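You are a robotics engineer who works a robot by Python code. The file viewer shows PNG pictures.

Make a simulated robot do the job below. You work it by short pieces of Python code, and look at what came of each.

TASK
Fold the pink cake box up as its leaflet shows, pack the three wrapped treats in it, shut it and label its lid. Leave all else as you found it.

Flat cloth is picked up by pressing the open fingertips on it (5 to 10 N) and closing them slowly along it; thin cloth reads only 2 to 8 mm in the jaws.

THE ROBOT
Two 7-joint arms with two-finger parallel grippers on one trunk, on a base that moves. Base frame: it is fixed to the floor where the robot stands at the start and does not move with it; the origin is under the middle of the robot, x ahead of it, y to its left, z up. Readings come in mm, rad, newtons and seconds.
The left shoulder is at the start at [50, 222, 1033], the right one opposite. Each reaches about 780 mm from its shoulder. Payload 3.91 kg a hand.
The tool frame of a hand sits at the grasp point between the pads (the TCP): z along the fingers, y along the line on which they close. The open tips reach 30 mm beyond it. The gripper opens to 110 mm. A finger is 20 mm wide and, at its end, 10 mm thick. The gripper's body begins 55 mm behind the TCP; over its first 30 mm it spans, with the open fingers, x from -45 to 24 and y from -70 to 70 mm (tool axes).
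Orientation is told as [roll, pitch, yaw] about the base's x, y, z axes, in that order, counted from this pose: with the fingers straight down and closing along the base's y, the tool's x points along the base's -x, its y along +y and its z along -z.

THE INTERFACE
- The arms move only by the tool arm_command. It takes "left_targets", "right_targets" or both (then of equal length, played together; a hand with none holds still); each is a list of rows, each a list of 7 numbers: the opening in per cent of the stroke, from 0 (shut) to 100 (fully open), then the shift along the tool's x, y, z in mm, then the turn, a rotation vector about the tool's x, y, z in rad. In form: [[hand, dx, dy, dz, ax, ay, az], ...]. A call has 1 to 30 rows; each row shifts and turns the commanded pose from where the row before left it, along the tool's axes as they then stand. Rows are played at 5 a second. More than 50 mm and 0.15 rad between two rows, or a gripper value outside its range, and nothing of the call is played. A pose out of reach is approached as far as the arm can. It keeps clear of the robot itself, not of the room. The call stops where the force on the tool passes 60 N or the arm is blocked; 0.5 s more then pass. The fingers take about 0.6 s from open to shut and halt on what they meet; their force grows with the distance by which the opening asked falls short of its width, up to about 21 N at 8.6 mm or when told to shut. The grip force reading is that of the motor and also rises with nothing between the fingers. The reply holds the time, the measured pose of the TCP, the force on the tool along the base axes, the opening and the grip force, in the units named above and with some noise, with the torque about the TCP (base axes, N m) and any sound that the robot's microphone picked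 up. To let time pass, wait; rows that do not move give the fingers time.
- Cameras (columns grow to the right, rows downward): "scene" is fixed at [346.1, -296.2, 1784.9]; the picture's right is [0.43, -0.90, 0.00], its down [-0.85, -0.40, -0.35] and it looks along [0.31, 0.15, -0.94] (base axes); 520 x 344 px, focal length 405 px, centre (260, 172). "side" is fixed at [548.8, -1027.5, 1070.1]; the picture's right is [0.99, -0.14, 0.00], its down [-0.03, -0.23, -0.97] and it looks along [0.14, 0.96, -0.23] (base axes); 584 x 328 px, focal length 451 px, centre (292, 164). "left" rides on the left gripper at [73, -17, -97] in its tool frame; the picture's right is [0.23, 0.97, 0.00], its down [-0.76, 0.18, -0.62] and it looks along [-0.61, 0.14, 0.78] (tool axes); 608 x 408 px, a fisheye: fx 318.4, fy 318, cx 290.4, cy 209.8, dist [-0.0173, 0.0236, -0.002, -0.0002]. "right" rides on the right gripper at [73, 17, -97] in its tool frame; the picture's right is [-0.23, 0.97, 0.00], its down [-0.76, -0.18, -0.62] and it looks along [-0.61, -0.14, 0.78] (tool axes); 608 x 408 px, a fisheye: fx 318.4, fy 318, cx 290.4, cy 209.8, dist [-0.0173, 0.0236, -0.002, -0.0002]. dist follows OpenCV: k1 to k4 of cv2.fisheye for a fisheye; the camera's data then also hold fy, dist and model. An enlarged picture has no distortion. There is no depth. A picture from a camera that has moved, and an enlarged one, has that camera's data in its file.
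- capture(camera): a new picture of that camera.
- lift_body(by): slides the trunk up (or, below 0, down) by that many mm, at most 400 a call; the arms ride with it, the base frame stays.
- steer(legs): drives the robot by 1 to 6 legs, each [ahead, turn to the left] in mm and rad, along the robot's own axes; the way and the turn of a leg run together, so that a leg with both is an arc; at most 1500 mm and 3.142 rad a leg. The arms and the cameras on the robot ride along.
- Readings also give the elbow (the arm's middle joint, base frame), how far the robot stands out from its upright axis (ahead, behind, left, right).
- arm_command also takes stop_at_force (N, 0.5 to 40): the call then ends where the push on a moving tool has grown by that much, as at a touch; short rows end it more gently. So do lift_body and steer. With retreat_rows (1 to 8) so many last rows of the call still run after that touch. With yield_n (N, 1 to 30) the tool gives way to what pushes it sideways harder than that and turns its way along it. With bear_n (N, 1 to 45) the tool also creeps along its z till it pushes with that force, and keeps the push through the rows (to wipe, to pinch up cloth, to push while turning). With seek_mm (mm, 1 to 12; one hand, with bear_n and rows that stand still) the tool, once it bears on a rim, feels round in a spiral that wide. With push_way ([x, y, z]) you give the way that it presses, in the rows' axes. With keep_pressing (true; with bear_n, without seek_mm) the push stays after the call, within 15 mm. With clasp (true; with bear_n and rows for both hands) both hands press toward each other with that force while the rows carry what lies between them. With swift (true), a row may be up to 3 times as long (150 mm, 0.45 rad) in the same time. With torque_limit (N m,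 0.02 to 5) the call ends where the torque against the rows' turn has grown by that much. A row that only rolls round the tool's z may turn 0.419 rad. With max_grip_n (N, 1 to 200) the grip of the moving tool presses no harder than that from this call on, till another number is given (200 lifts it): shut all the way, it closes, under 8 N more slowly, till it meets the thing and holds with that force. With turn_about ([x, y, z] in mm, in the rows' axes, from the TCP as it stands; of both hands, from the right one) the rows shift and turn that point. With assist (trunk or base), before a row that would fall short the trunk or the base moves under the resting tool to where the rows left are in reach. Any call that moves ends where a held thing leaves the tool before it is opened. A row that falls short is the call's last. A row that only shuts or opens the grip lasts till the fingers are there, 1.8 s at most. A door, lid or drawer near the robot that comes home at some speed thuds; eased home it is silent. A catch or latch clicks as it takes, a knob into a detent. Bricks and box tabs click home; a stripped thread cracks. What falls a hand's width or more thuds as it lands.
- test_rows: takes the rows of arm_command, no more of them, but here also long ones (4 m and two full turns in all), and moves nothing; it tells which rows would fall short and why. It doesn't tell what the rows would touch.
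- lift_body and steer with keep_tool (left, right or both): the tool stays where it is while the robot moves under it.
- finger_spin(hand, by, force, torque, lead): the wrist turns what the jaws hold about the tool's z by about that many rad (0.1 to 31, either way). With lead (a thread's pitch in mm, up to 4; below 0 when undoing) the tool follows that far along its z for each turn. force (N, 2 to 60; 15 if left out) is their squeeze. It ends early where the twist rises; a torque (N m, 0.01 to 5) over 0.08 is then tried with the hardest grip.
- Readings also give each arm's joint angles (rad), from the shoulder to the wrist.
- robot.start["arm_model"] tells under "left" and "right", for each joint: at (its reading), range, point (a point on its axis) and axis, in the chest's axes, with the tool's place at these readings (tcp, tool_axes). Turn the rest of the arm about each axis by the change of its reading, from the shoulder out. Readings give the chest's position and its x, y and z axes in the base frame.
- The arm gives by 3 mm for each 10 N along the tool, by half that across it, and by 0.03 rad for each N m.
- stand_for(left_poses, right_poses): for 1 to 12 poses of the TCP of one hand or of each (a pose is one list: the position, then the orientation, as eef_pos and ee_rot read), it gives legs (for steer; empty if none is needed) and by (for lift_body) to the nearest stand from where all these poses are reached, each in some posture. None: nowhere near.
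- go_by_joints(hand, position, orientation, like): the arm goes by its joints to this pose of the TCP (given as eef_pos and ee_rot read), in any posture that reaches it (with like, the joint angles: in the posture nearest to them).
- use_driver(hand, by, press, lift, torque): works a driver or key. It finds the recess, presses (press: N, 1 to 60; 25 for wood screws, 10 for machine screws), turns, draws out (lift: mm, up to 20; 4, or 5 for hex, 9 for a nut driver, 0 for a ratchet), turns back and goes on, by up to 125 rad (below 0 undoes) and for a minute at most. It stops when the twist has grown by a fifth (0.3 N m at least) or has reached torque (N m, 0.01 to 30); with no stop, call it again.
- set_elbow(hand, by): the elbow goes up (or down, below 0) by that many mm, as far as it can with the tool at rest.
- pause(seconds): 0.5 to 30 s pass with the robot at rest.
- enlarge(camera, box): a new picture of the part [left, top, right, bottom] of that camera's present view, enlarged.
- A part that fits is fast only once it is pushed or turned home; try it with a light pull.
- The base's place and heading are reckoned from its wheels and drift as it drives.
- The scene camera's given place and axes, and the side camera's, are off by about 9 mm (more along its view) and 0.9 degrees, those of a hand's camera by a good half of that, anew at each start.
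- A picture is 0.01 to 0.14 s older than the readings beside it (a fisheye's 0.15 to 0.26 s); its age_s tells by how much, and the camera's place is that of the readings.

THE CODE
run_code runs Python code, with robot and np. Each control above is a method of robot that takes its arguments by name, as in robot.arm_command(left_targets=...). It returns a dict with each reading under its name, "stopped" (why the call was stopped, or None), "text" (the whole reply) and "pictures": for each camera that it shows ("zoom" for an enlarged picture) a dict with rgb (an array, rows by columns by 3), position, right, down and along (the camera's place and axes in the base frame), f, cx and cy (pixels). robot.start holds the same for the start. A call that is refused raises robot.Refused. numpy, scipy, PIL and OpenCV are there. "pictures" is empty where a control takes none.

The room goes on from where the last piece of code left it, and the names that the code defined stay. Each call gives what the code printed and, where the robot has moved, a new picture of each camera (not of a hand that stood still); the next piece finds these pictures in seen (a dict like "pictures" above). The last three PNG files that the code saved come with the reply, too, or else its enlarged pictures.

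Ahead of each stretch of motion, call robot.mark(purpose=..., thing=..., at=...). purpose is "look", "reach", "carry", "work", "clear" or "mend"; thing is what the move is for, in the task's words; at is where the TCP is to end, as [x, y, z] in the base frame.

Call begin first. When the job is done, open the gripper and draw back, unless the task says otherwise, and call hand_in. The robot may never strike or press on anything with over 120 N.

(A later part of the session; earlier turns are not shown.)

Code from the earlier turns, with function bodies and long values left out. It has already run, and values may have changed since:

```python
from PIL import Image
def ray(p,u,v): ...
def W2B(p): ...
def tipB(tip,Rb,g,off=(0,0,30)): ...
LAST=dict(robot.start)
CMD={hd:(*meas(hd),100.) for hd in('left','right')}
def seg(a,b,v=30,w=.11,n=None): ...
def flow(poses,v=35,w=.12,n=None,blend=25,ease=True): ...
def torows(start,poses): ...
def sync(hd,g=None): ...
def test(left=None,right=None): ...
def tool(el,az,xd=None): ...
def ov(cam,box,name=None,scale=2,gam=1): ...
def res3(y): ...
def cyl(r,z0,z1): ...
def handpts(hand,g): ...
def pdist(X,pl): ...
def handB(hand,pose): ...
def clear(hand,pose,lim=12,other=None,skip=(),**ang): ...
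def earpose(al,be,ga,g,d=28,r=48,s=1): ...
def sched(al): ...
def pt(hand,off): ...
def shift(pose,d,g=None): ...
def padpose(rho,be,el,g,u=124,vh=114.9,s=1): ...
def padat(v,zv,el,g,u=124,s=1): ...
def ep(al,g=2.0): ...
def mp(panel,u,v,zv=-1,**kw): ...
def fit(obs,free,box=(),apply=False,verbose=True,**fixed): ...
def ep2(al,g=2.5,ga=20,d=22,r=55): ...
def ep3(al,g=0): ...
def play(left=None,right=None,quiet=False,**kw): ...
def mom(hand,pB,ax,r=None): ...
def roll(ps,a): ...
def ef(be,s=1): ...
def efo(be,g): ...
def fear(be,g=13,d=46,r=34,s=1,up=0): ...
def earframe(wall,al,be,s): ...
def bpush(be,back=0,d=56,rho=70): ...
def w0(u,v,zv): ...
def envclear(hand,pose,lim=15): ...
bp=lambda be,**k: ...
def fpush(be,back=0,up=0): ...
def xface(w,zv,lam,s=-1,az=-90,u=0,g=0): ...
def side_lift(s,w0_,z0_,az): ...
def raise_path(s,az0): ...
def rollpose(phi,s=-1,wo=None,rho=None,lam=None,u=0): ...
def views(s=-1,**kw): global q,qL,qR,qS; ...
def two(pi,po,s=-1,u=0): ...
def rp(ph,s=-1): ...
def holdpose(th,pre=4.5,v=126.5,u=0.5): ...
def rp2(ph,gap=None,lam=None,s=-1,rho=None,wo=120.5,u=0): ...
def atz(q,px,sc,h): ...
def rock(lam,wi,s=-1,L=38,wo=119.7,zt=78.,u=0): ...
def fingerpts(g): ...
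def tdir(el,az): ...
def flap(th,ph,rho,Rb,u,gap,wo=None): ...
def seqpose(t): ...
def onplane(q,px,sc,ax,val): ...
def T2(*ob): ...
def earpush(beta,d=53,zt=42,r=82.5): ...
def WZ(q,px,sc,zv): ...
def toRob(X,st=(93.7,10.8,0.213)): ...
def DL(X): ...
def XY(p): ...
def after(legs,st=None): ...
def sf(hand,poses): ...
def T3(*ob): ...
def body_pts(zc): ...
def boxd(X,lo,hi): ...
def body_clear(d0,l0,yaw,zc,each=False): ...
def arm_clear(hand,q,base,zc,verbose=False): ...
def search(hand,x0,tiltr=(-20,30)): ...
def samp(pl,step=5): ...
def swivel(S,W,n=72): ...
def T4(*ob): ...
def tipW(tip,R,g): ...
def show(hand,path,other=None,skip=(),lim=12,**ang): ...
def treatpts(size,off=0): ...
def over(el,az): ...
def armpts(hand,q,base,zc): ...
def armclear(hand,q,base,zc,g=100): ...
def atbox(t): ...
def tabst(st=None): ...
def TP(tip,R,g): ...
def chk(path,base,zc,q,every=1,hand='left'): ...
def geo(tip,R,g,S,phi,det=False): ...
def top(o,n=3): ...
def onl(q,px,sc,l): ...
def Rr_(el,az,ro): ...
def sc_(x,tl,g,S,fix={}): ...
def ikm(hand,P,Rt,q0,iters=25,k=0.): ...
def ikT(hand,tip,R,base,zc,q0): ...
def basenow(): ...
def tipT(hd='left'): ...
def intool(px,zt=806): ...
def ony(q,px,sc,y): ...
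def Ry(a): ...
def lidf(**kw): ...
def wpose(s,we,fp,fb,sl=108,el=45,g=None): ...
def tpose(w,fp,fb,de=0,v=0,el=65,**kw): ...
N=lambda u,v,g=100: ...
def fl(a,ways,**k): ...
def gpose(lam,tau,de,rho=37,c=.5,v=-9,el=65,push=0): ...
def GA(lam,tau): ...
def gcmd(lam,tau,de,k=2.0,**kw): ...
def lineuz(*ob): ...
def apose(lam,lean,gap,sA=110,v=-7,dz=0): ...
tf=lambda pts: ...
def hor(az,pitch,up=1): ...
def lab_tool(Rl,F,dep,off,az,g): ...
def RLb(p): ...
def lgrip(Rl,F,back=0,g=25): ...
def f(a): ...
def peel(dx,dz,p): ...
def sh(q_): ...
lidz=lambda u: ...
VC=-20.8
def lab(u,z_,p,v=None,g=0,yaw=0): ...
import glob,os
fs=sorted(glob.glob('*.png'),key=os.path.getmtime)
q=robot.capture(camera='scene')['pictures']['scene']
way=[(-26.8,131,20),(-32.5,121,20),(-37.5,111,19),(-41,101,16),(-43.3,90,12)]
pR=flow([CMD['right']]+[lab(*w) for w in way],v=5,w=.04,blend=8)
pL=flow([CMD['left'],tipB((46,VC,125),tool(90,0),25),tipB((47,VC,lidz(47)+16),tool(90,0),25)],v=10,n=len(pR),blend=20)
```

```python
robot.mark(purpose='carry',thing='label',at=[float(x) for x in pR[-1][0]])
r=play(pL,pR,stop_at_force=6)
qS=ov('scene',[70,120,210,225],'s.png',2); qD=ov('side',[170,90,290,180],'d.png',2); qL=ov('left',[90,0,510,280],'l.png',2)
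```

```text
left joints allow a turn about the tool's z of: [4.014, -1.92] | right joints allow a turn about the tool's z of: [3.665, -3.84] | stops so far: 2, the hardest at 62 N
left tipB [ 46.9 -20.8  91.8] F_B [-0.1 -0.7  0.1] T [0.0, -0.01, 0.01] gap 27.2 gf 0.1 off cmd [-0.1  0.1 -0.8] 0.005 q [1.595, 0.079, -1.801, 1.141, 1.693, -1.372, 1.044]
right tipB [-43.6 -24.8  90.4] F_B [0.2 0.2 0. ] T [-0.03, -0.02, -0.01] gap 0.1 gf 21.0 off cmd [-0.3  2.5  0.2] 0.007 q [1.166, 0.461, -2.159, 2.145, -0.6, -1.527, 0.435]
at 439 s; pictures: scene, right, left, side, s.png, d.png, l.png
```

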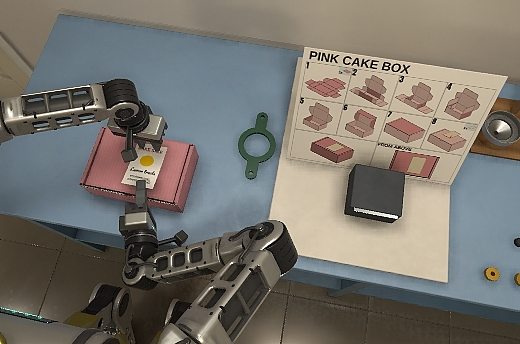

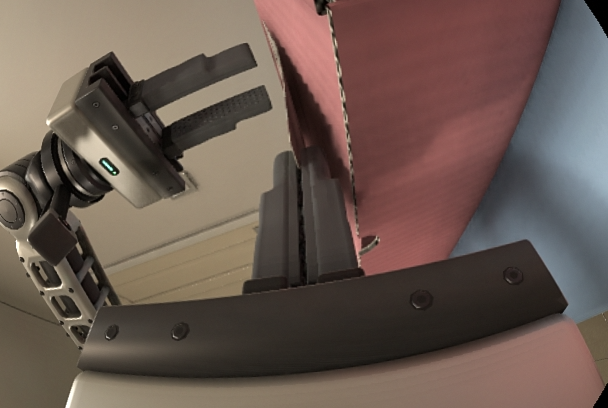

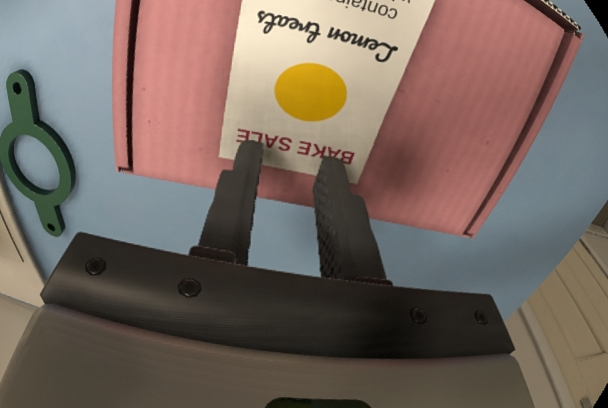

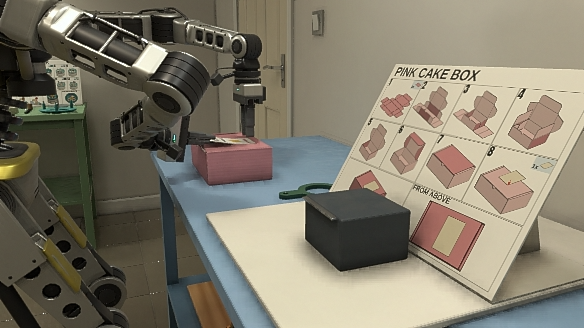

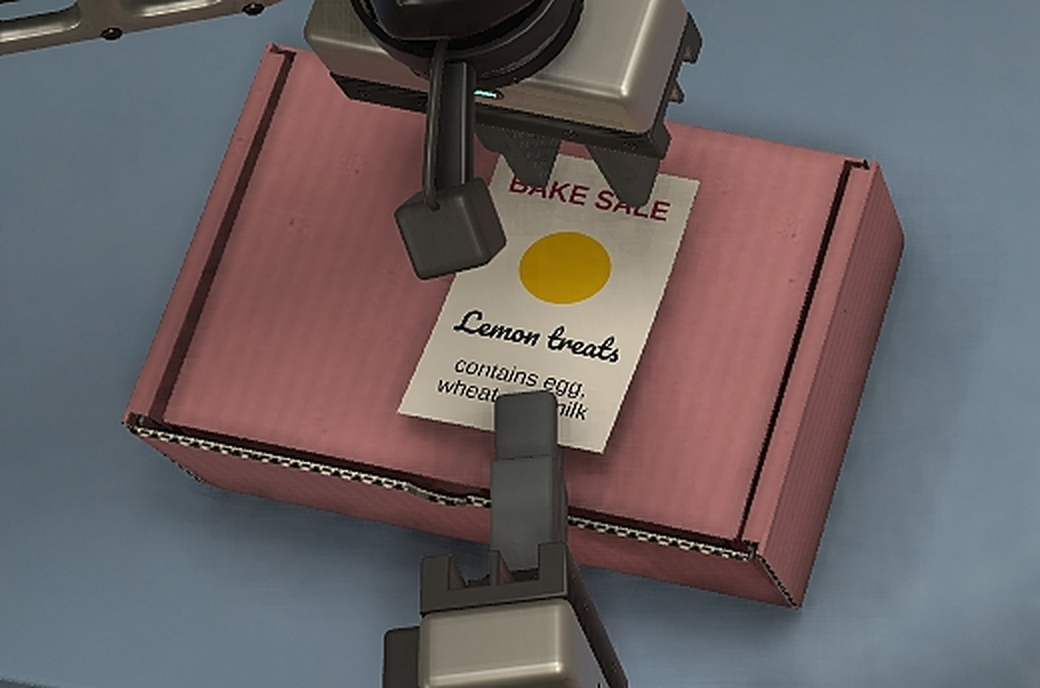

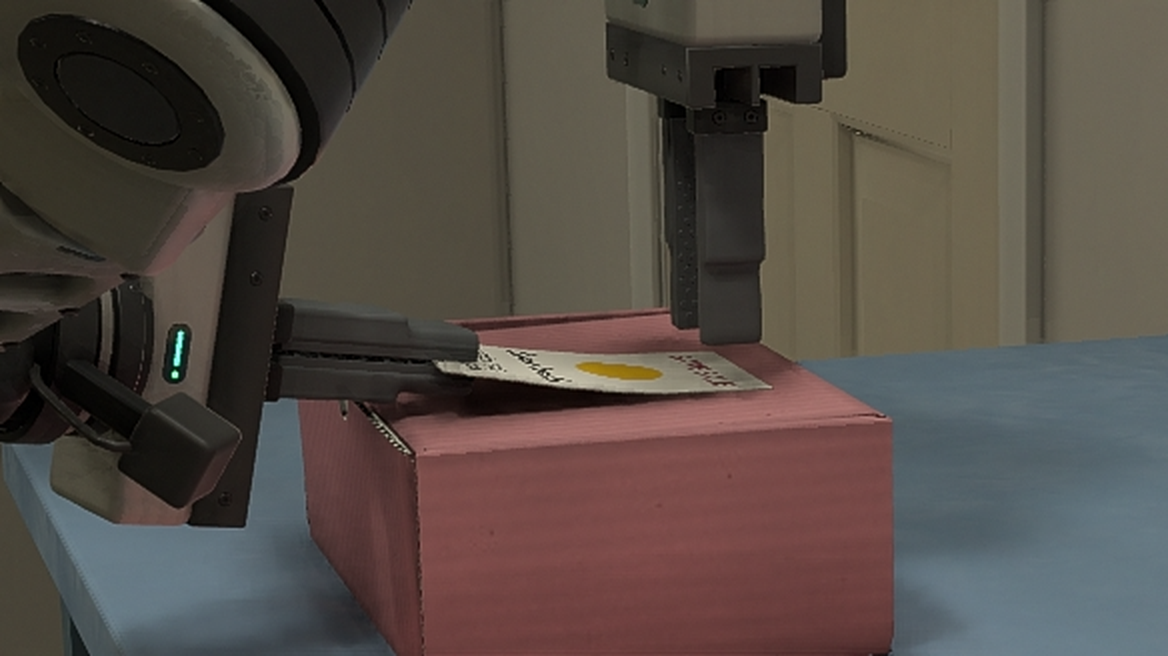

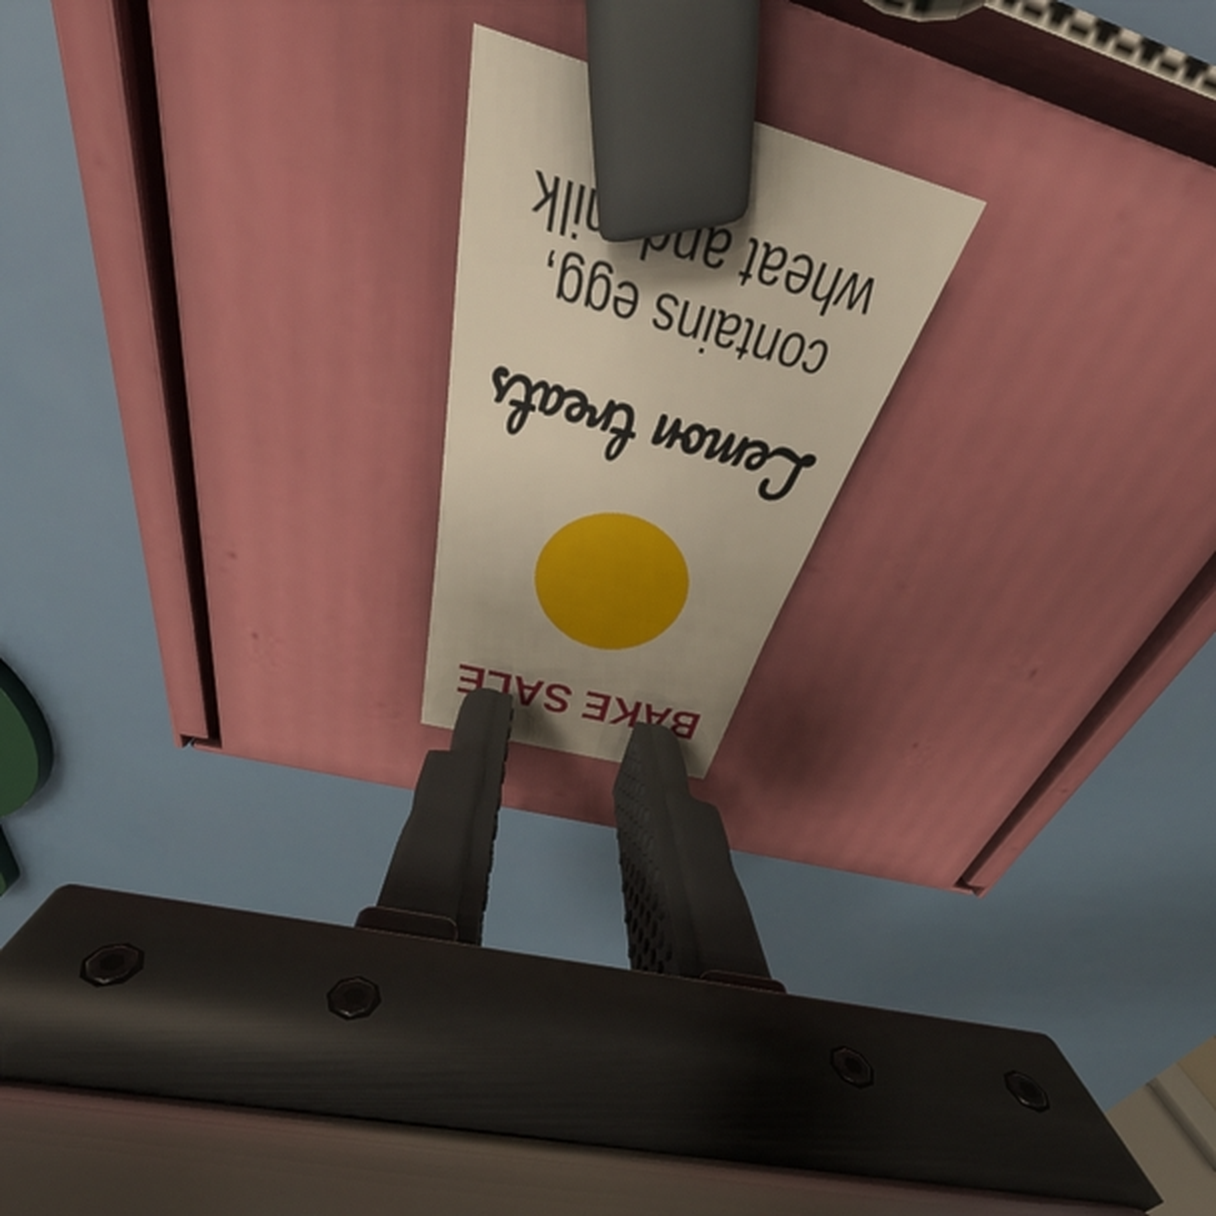

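```python
def PZ(q,px,sc,zf):
    o,d=ray(q,px[0]/sc-.5,px[1]/sc-.5); o2=W2B(o); d2=W2B(o+d)-o2; zz=77
    for _ in range(4):
        X=o2+d2*(zz-o2[2])/d2[2]; zz=zf(X[0])
    return X.round(1)
lz=lambda u: float(lidz(u)); top=lambda u: 78.; hz=lambda u: 92.7
print('scene: farR',PZ(qS,(700,181),2,lz),'farL~',PZ(qS,(500,153),2,lz),'nearR',PZ(qS,(602,452),2,hz),'nearL',PZ(qS,(397,412),2,hz))
print('scene box: BR',PZ(qS,(875,163),2,top),'BL',PZ(qS,(268,45),2,top),'FR',PZ(qS,(757,558),2,top),'FL',PZ(qS,(122,422),2,top))
print('left: farR',PZ(qL,(421,723),2,lz),'farL',PZ(qL,(706,779),2,lz),'nearR',PZ(qL,(474,23),2,hz),'nearL',PZ(qL,(987,204),2,hz))
print('left box: BR',PZ(qL,(176,747),2,top),'BL',PZ(qL,(982,897),2,top), 'lidBR',PZ(qL,(220,745),2,lz),'lidBL',PZ(qL,(958,885),2,lz))
print(T2((qS,(602,452),2),(qL,(474,23),2)),T2((qS,(397,412),2),(qL,(987,204),2)),T2((qS,(700,181),2),(qL,(421,723),2)),T2((qS,(875,163),2),(qL,(176,747),2)),T2((qS,(268,45),2),(qL,(982,897),2)))
```

```text
scene: farR [ 57.1 -56.6  77. ] farL~ [53.3 19.9 76.9] nearR [-56.4 -56.6  92.7] nearL [-56.4  18.9  92.7]
scene box: BR [  76.8 -119.    78. ] BL [ 78.5 119.1  78. ] FR [ -79.5 -116.7   78. ] FL [-75.8 120.7  78. ]
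left: farR [ 57.1 -55.8  77. ] farL [56.4 21.  77. ] nearR [-55.7 -56.2  92.7] nearL [-56.1  18.6  92.7]
left box: BR [  78.2 -117.    78. ] BL [ 77.4 120.   78. ] lidBR [  75.2 -106.    77.6] lidBL [ 74.9 110.1  77.6]
(array([-56. , -56.3,  91.5]), array([0.1, 0.1])) (array([-56.3,  19.1,  91.9]), array([0.1, 0.1])) (array([ 57.9, -56. ,  75.4]), array([0.1, 0.1])) (array([  78.4, -118.1,   76.2]), array([0.9, 0.9])) (array([ 77.7, 119.2,  78.5]), array([0.7, 0.7]))
at 439 s; pictures: none, as the robot has not moved
```

```python
VL=-18.8
goal=tipB((48,VL,lidz(48)-4),tool(90,0),25)
robot.mark(purpose='work',thing='label',at=[float(x) for x in tipB((48,VL,lidz(48)),tool(90,0),25)[0]])
p=seg(CMD['left'],tipB((48,VL,lidz(48)+4),tool(90,0),25),n=2); p+=seg(p[-1],goal,n=4)
r=play(p,stop_at_force=8)
qD=ov('side',[170,90,290,180],'d.png',2)
```

```text
left joints allow a turn about the tool's z of: [4.014, -1.92] | stops so far: 2, the hardest at 62 N | stopped in row 6 (left hand): the force on the tool changed by as much as was asked; the commanded pose now lies on the row's line, as far along as the tool got
STOPPED stopped in row 6 (left hand): the force on the tool changed by as much as was asked; the commanded pose now lies on the row's line, as far along as the tool got 
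left tipB [ 45.9 -16.   79.2] F_B [-0.3  0.3  0.5] T [0.01, 0.01, -0.03] gap 27.2 gf 0.1 off cmd [0. 0. 0.] 0.0 q [1.567, 0.08, -1.805, 1.133, 1.672, -1.356, 1.037]
right tipB [-43.8 -24.9  90.4] F_B [-0.2  0.1  0. ] T [-0.06, -0.01, 0.0] gap 0.1 gf 20.3 off cmd [-0.4  2.4  0.3] 0.006 q [1.166, 0.461, -2.159, 2.147, -0.599, -1.529, 0.433]
at 441 s; pictures: scene, left, side, d.png
```

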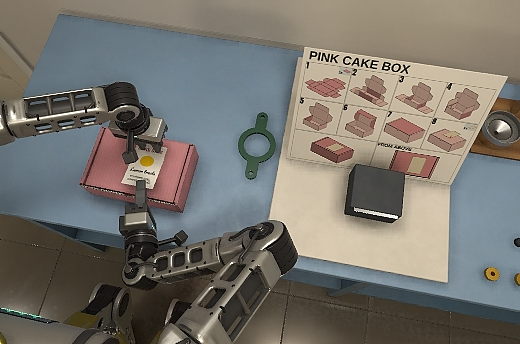

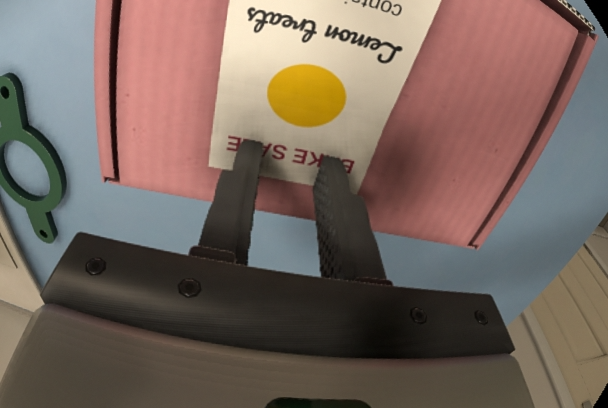

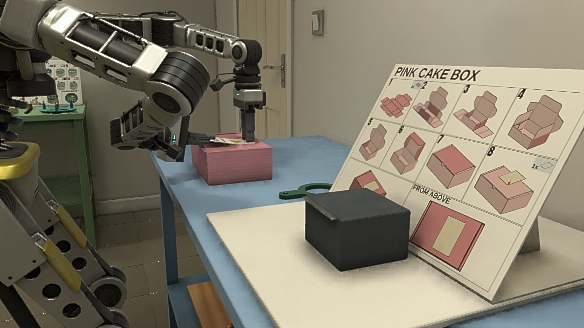

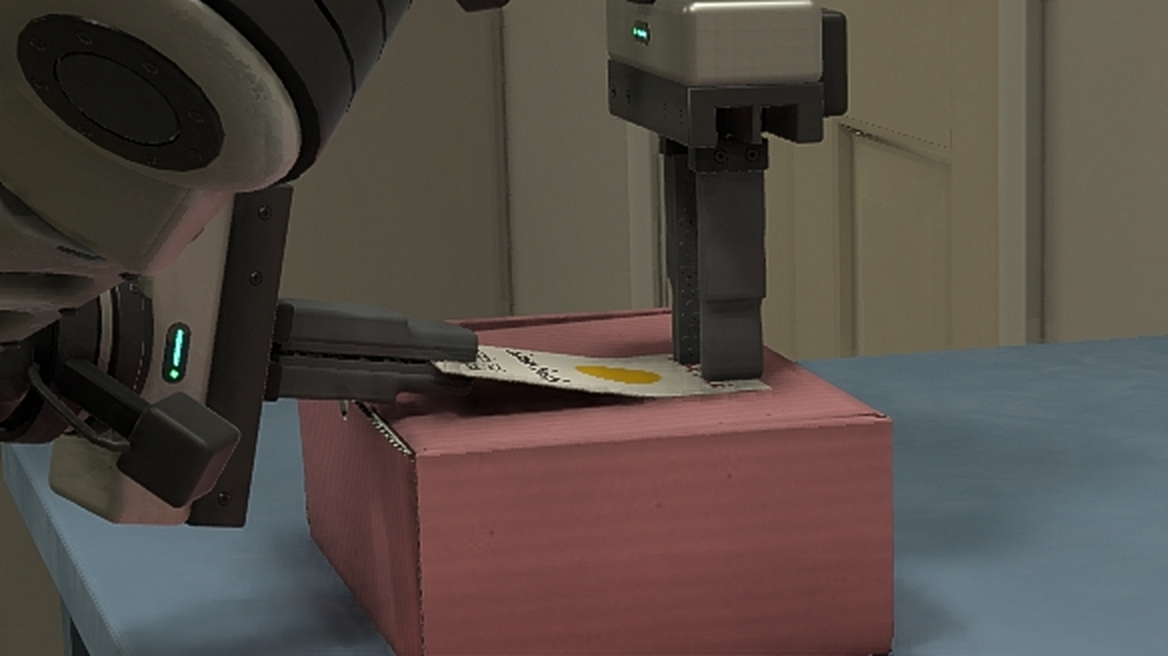

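```python
r=play([CMD['left']]*2,bear_n=6,keep_pressing=True)
if not r['stopped']:
    sync('right')
    c=CMD['right']; o=shift(c,(0,0,2),g=4.5)
    pR=[o]+flow([o,lab(-66,95,12,v=-30,g=4.5),lab(-90,94,13,v=-38,g=4.5),lab(-90,67,15,v=-38,g=4.5)],v=12,blend=8)
    for b in pR: print(W2B(b[0]+30*b[1][:,2]).round(1), clear('right',b,5))
    robot.mark(purpose='clear',thing='label',at=[float(x) for x in pR[-1][0]])
    r=play(None,pR,stop_at_force=6)
qS=ov('scene',[70,120,210,225],'s.png',2); qD=ov('side',[170,90,290,180],'d.png',2)
```

```text
left_mean force: [-0.29, -0.1, 3.67] | right_mean force: [0.79, 0.56, -0.52] | left joints allow a turn about the tool's z of: [4.014, -1.92] | stops so far: 2, the hardest at 62 N
left tipB [ 45.9 -16.   79.1] F_B [-1.1 -0.5  6.4] T [0.09, -0.01, -0.03] gap 27.2 gf 0.1 off cmd [0. 0. 0.] 0.0 q [1.567, 0.08, -1.805, 1.131, 1.669, -1.354, 1.037]
right tipB [-43.7 -24.8  90.7] F_B [ 1.2 -1.2 -0.3] T [-0.03, -0.01, 0.01] gap 0.1 gf 20.8 off cmd [-0.4  2.5  0.5] 0.007 q [1.166, 0.461, -2.159, 2.145, -0.599, -1.527, 0.433]
[-43.7 -24.8  92.7] f+/front 3
[-49.5 -26.2  93.3] f+/front 3
[-61.1 -28.9  94.5] f+/front 3
[-72.6 -32.2  94.7] 
[-84.  -36.   94.2] 
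[-90.  -38.   85.6] 
[-90.  -38.   73.2] 
[-90. -38.  67.] f-/front 4
right joints allow a turn about the tool's z of: [3.665, -3.84] | stops so far: 2, the hardest at 62 N | stopped in row 2 (right hand): the force on the tool changed by as much as was asked; the commanded pose now lies on the row's line, as far along as the tool got
STOPPED stopped in row 2 (right hand): the force on the tool changed by as much as was asked; the commanded pose now lies on the row's line, as far along as the tool got 
left tipB [ 45.9 -16.   79.1] F_B [-1.2  0.3  6.4] T [0.09, 0.01, -0.02] gap 27.2 gf 0.5 off cmd [0. 0. 0.] 0.003 q [1.567, 0.08, -1.805, 1.133, 1.669, -1.356, 1.037]
right tipB [-43.6 -25.1  91.1] F_B [ 0.5 -0.7 -0.2] T [-0.01, -0.03, -0.04] gap 4.5 gf 0.0 off cmd [0. 0. 0.] 0.0 q [1.169, 0.463, -2.157, 2.147, -0.595, -1.527, 0.431]
at 443 s; pictures: scene, right, side, s.png, d.png
```

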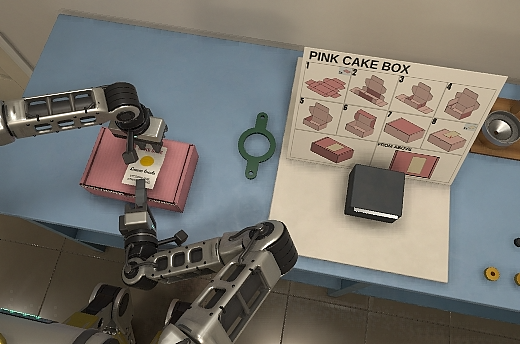

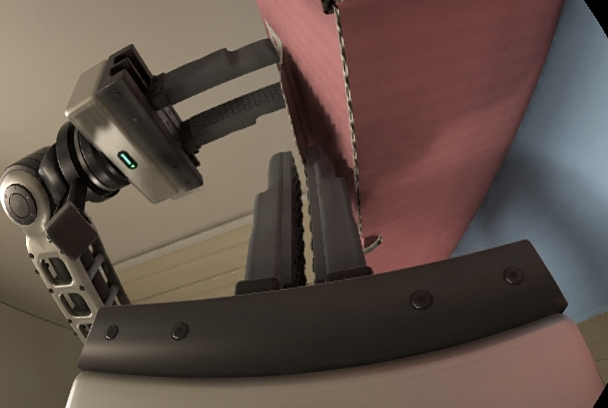

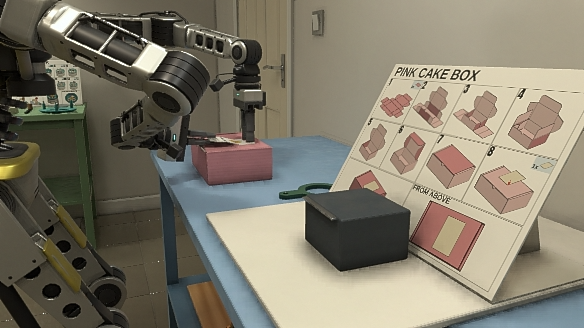

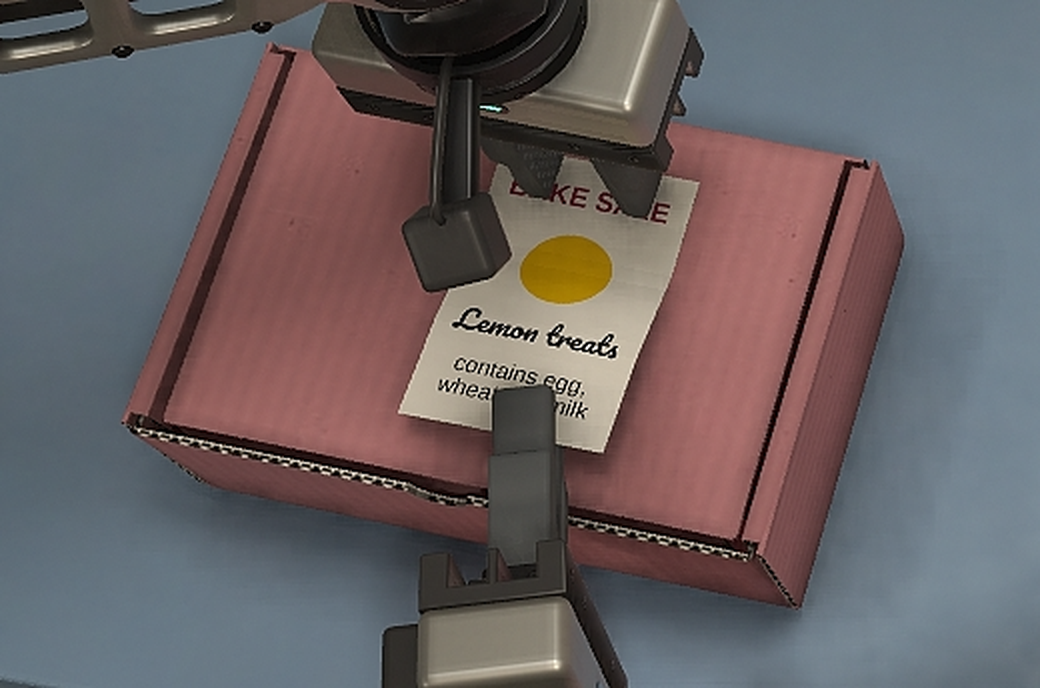

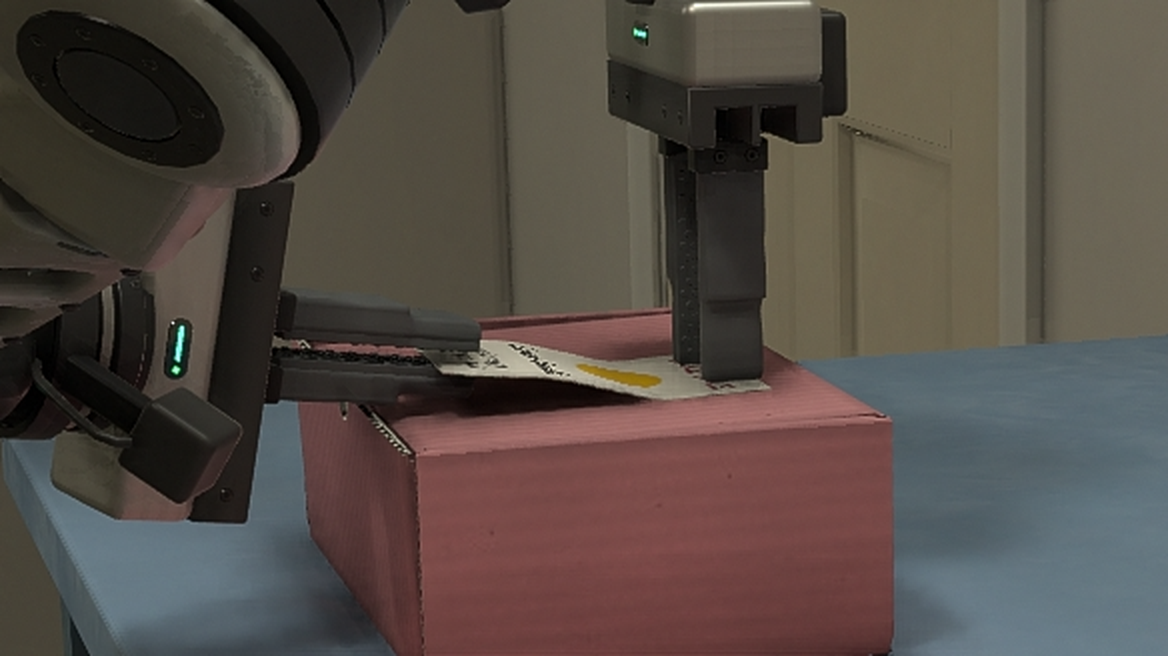

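```python
print(LAST['text'])
a=ov('right',[240,90,400,250],'a.png',2,gam=.6); b=ov('side',[195,125,250,155],'b.png',2,gam=.6); c=ov('left',[200,0,480,60],'c.png',2)
```

```text
t: 442.7
left_eef_pos: [605.2, 110.5, 890.9]
left_ee_rot: [-0.002, -0.002, 0.227]
left_contact_force: [-1.2, 0.0, 6.4]
left_still pressing with: 6
left_ft_torque: [0.09, 0.01, -0.02]
left_finger_gap: 27.2
left_grasp_force: 0.5
left_joint angles: [1.567, 0.08, -1.805, 1.133, 1.669, -1.356, 1.037]
left_elbow: [397.1, 299.6, 1140.4]
right_eef_pos: [495.5, 65.1, 878.2]
right_ee_rot: [-1.393, -0.066, 2.147]
right_contact_force: [0.7, -0.6, -0.2]
right_ft_torque: [-0.01, -0.03, -0.04]
right_finger_gap: 4.5
right_grasp_force: 0.0
right_joint angles: [1.169, 0.463, -2.157, 2.147, -0.595, -1.527, 0.431]
right_elbow: [480.1, -261.2, 1030.7]
right joints allow a turn about the tool's z of: [3.665, -3.84]
trunk travel left (down, up): [-388.0, 95.0]
robot x, y, heading: [109.5, 2.7, 0.234]
stands out: [554.0, 293.0, 295.0, 408.0]
chest position: [110.8, -0.7, 1144.8]
chest axes: [[0.9732, 0.2301, 0.0006], [-0.2301, 0.9732, 0.0], [-0.0006, -0.0001, 1.0]]
stops so far: 2, the hardest at 62 N
stopped in row 2 (right hand): the force on the tool changed by as much as was asked; the commanded pose now lies on the row's line, as far along as the tool got
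at 443 s; pictures: a.png, b.png, c.png
```

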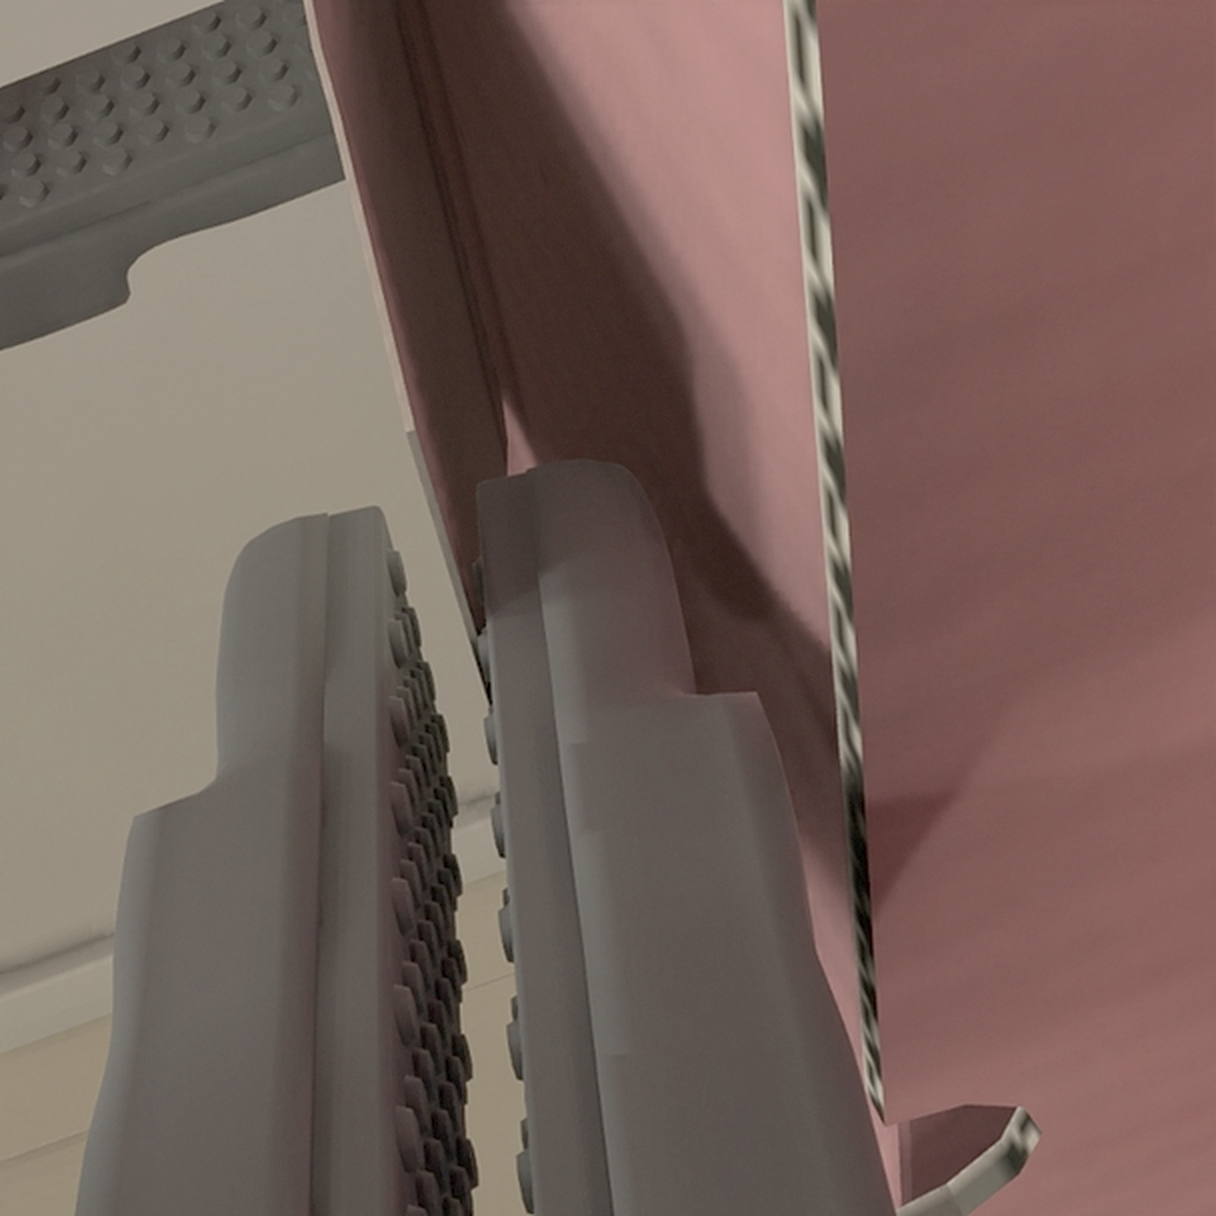

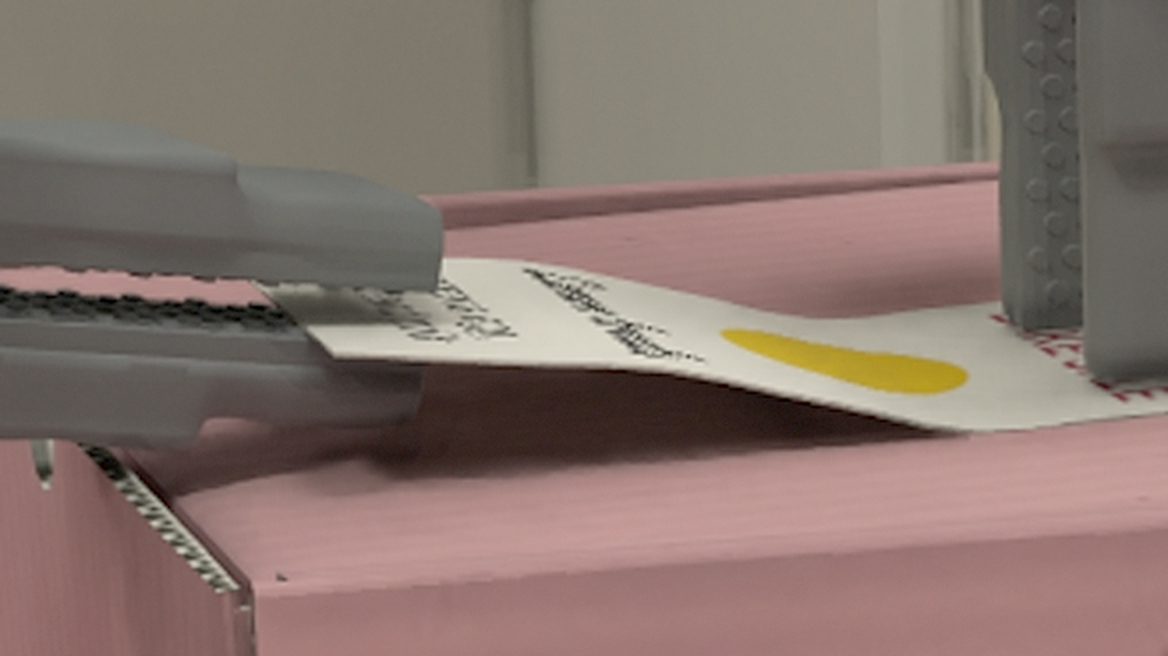

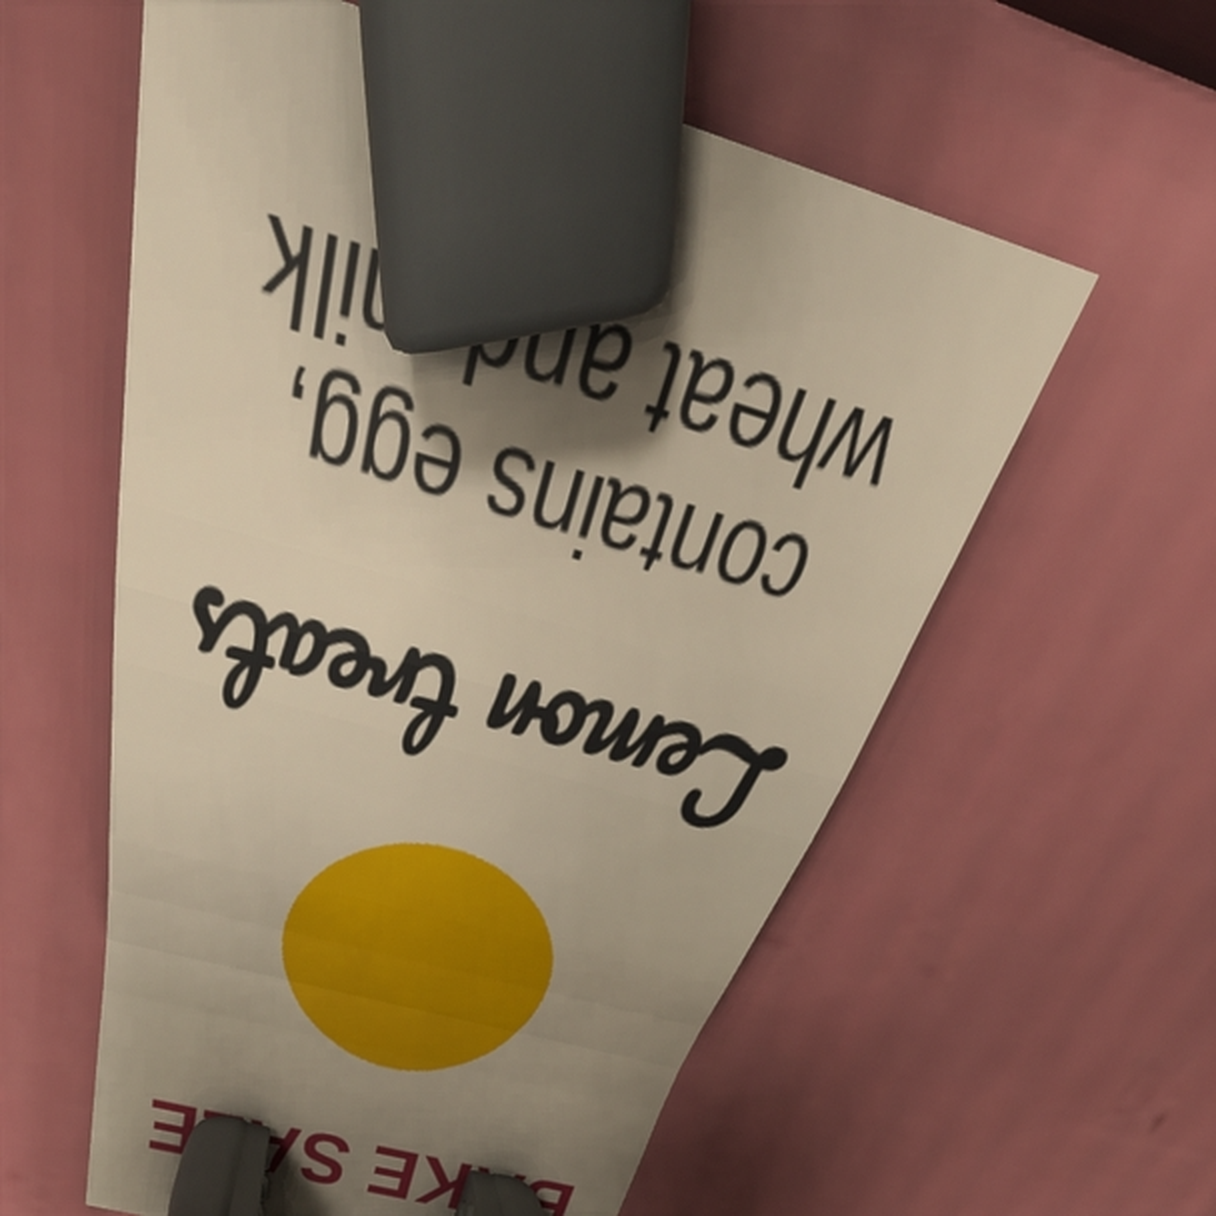

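```python
c=CMD['right']=(CMD['right'][0],CMD['right'][1],4.5)
pR=flow([c,lab(-52,93.5,12,v=-25.5,g=4.5),lab(-68,95,12,v=-29,g=4.5),lab(-91,94.5,13,v=-38,g=4.5),lab(-90,67,15,v=-38,g=4.5)],v=9,blend=8)
robot.mark(purpose='clear',thing='label',at=[float(x) for x in pR[-1][0]])
r=play(None,pR,stop_at_force=6)
qS=ov('scene',[70,120,210,225],'s.png',2); qD=ov('side',[170,90,290,180],'d.png',2)
```

```text
right joints allow a turn about the tool's z of: [3.316, -3.84] | stops so far: 2, the hardest at 62 N
left tipB [ 45.9 -16.   79.1] F_B [-0.7  0.1  5.3] T [0.07, -0.05, 0.01] gap 27.2 gf 0.0 off cmd [0. 0. 0.] 0.002 q [1.566, 0.08, -1.805, 1.131, 1.669, -1.354, 1.037]
right tipB [-91.5 -39.1  68.4] F_B [ 0.3  0.7 -0.5] T [-0.03, 0.0, 0.0] gap 4.5 gf 0.0 off cmd [-1.5 -1.1  1.3] 0.005 q [1.023, 0.511, -2.169, 2.211, -0.703, -1.578, 0.379]
at 446 s; pictures: scene, right, side, s.png, d.png
```

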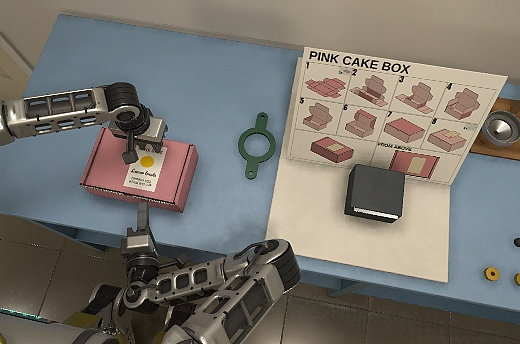

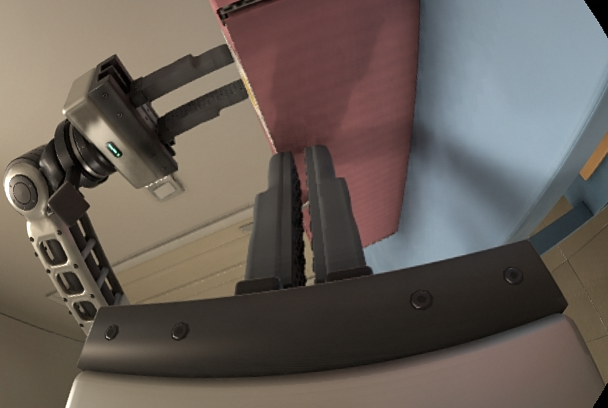

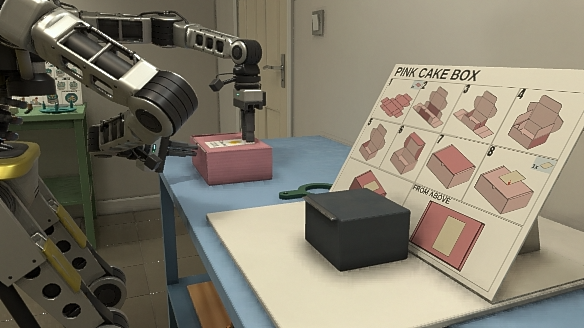

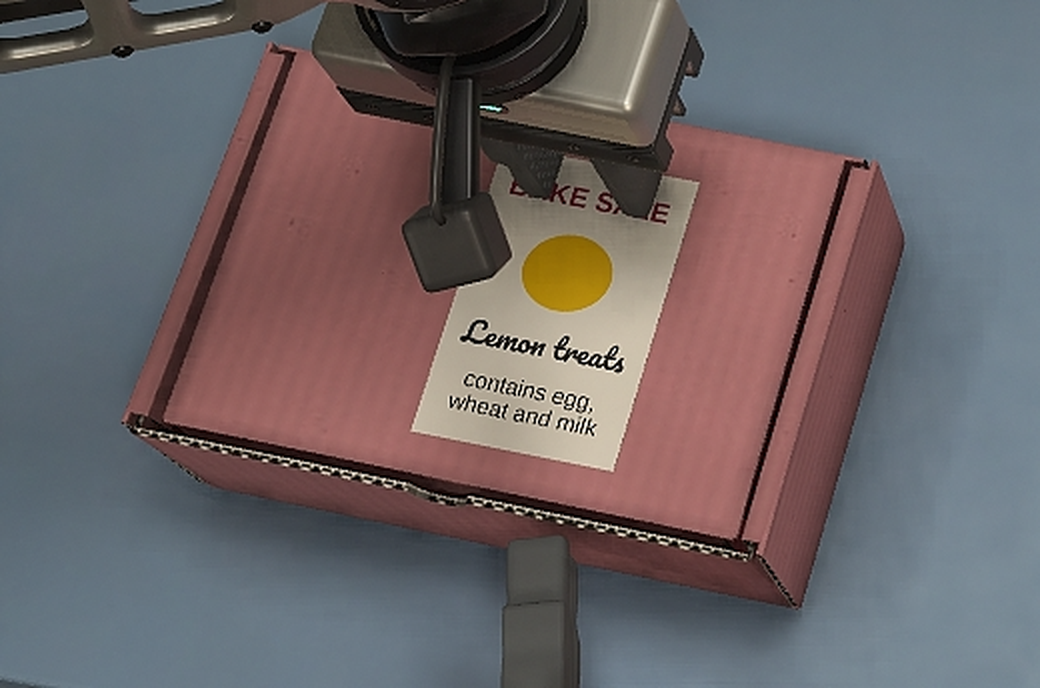

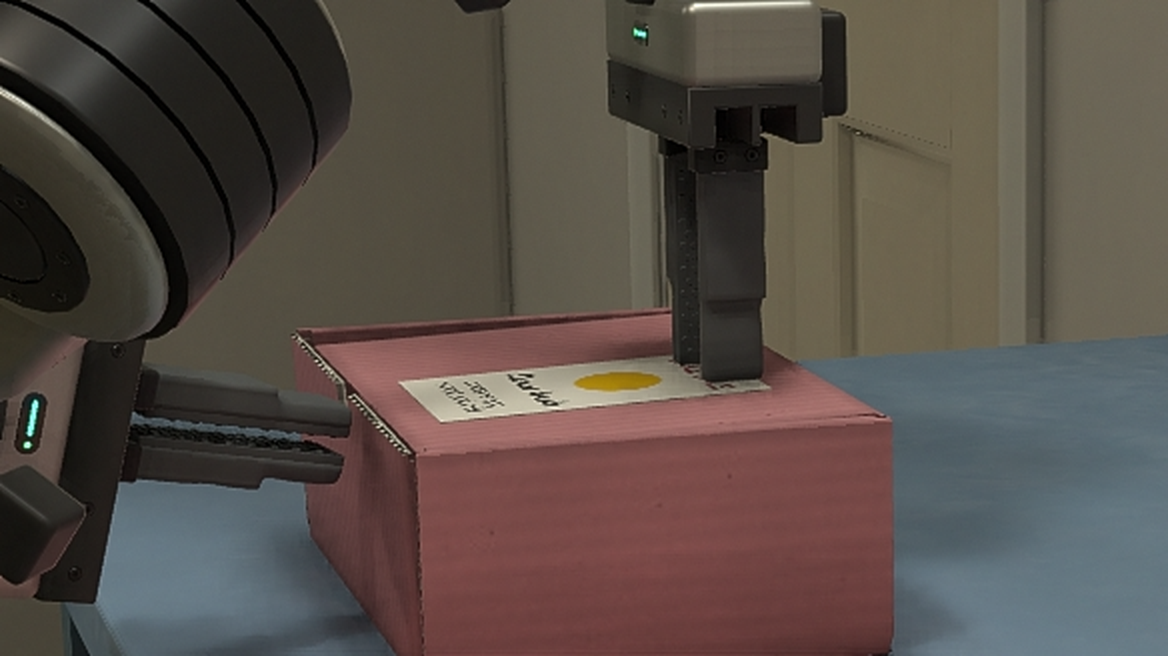

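```python
sync('right'); g_=shift(CMD['right'],(6.5,0,-1))
robot.mark(purpose='reach',thing='pink cake box',at=[float(x) for x in g_[0]])
r=play(None,seg(CMD['right'],g_,n=2),stop_at_force=3)
sync('left'); e_=shift(CMD['left'],(-90,-2.5,-3.2))
print(clear('left',e_,-5,other=CMD['right']))
robot.mark(purpose='work',thing='label',at=[float(x) for x in e_[0]])
pL=flow([CMD['left'],e_],v=6)+[e_]*2
r=play(pL,bear_n=7)
qS=ov('scene',[70,120,210,225],'s.png',2); qD=ov('side',[170,90,290,180],'d.png',2)
```

```text
right joints allow a turn about the tool's z of: [3.316, -3.84] | stops so far: 2, the hardest at 62 N
left tipB [ 45.9 -16.   79.1] F_B [ 0.1 -0.   5.5] T [0.03, -0.02, -0.01] gap 27.2 gf 0.3 off cmd [0. 0. 0.] 0.002 q [1.566, 0.08, -1.805, 1.131, 1.667, -1.354, 1.037]
right tipB [-84.5 -38.8  67.1] F_B [-2.9  0.5  0.1] T [0.01, -0.01, 0.02] gap 4.4 gf 0.0 off cmd [ 0.5  0.2 -0.3] 0.002 q [1.03, 0.517, -2.164, 2.203, -0.696, -1.559, 0.386]
other hand 25
left_mean force: [4.07, 0.74, 7.04] | right_mean force: [-2.46, -1.79, 1.17] | left joints allow a turn about the tool's z of: [4.363, -1.571] | stops so far: 2, the hardest at 62 N
left tipB [-42.4 -18.7  77.1] F_B [3.7 0.7 6.8] T [0.09, -0.2, -0.04] gap 27.3 gf 0.0 off cmd [0. 0. 0.] 0.0 q [1.588, 0.202, -1.815, 1.59, 1.578, -1.326, 1.379]
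right tipB [-86.  -39.   68.3] F_B [-2.5 -1.3  1.9] T [0.02, -0.03, -0.06] gap 5.0 gf 0.1 off cmd [-0.9  0.1  0.9] 0.002 q [1.03, 0.517, -2.162, 2.203, -0.698, -1.562, 0.384]
at 451 s; pictures: scene, right, left, side, s.png, d.png
```

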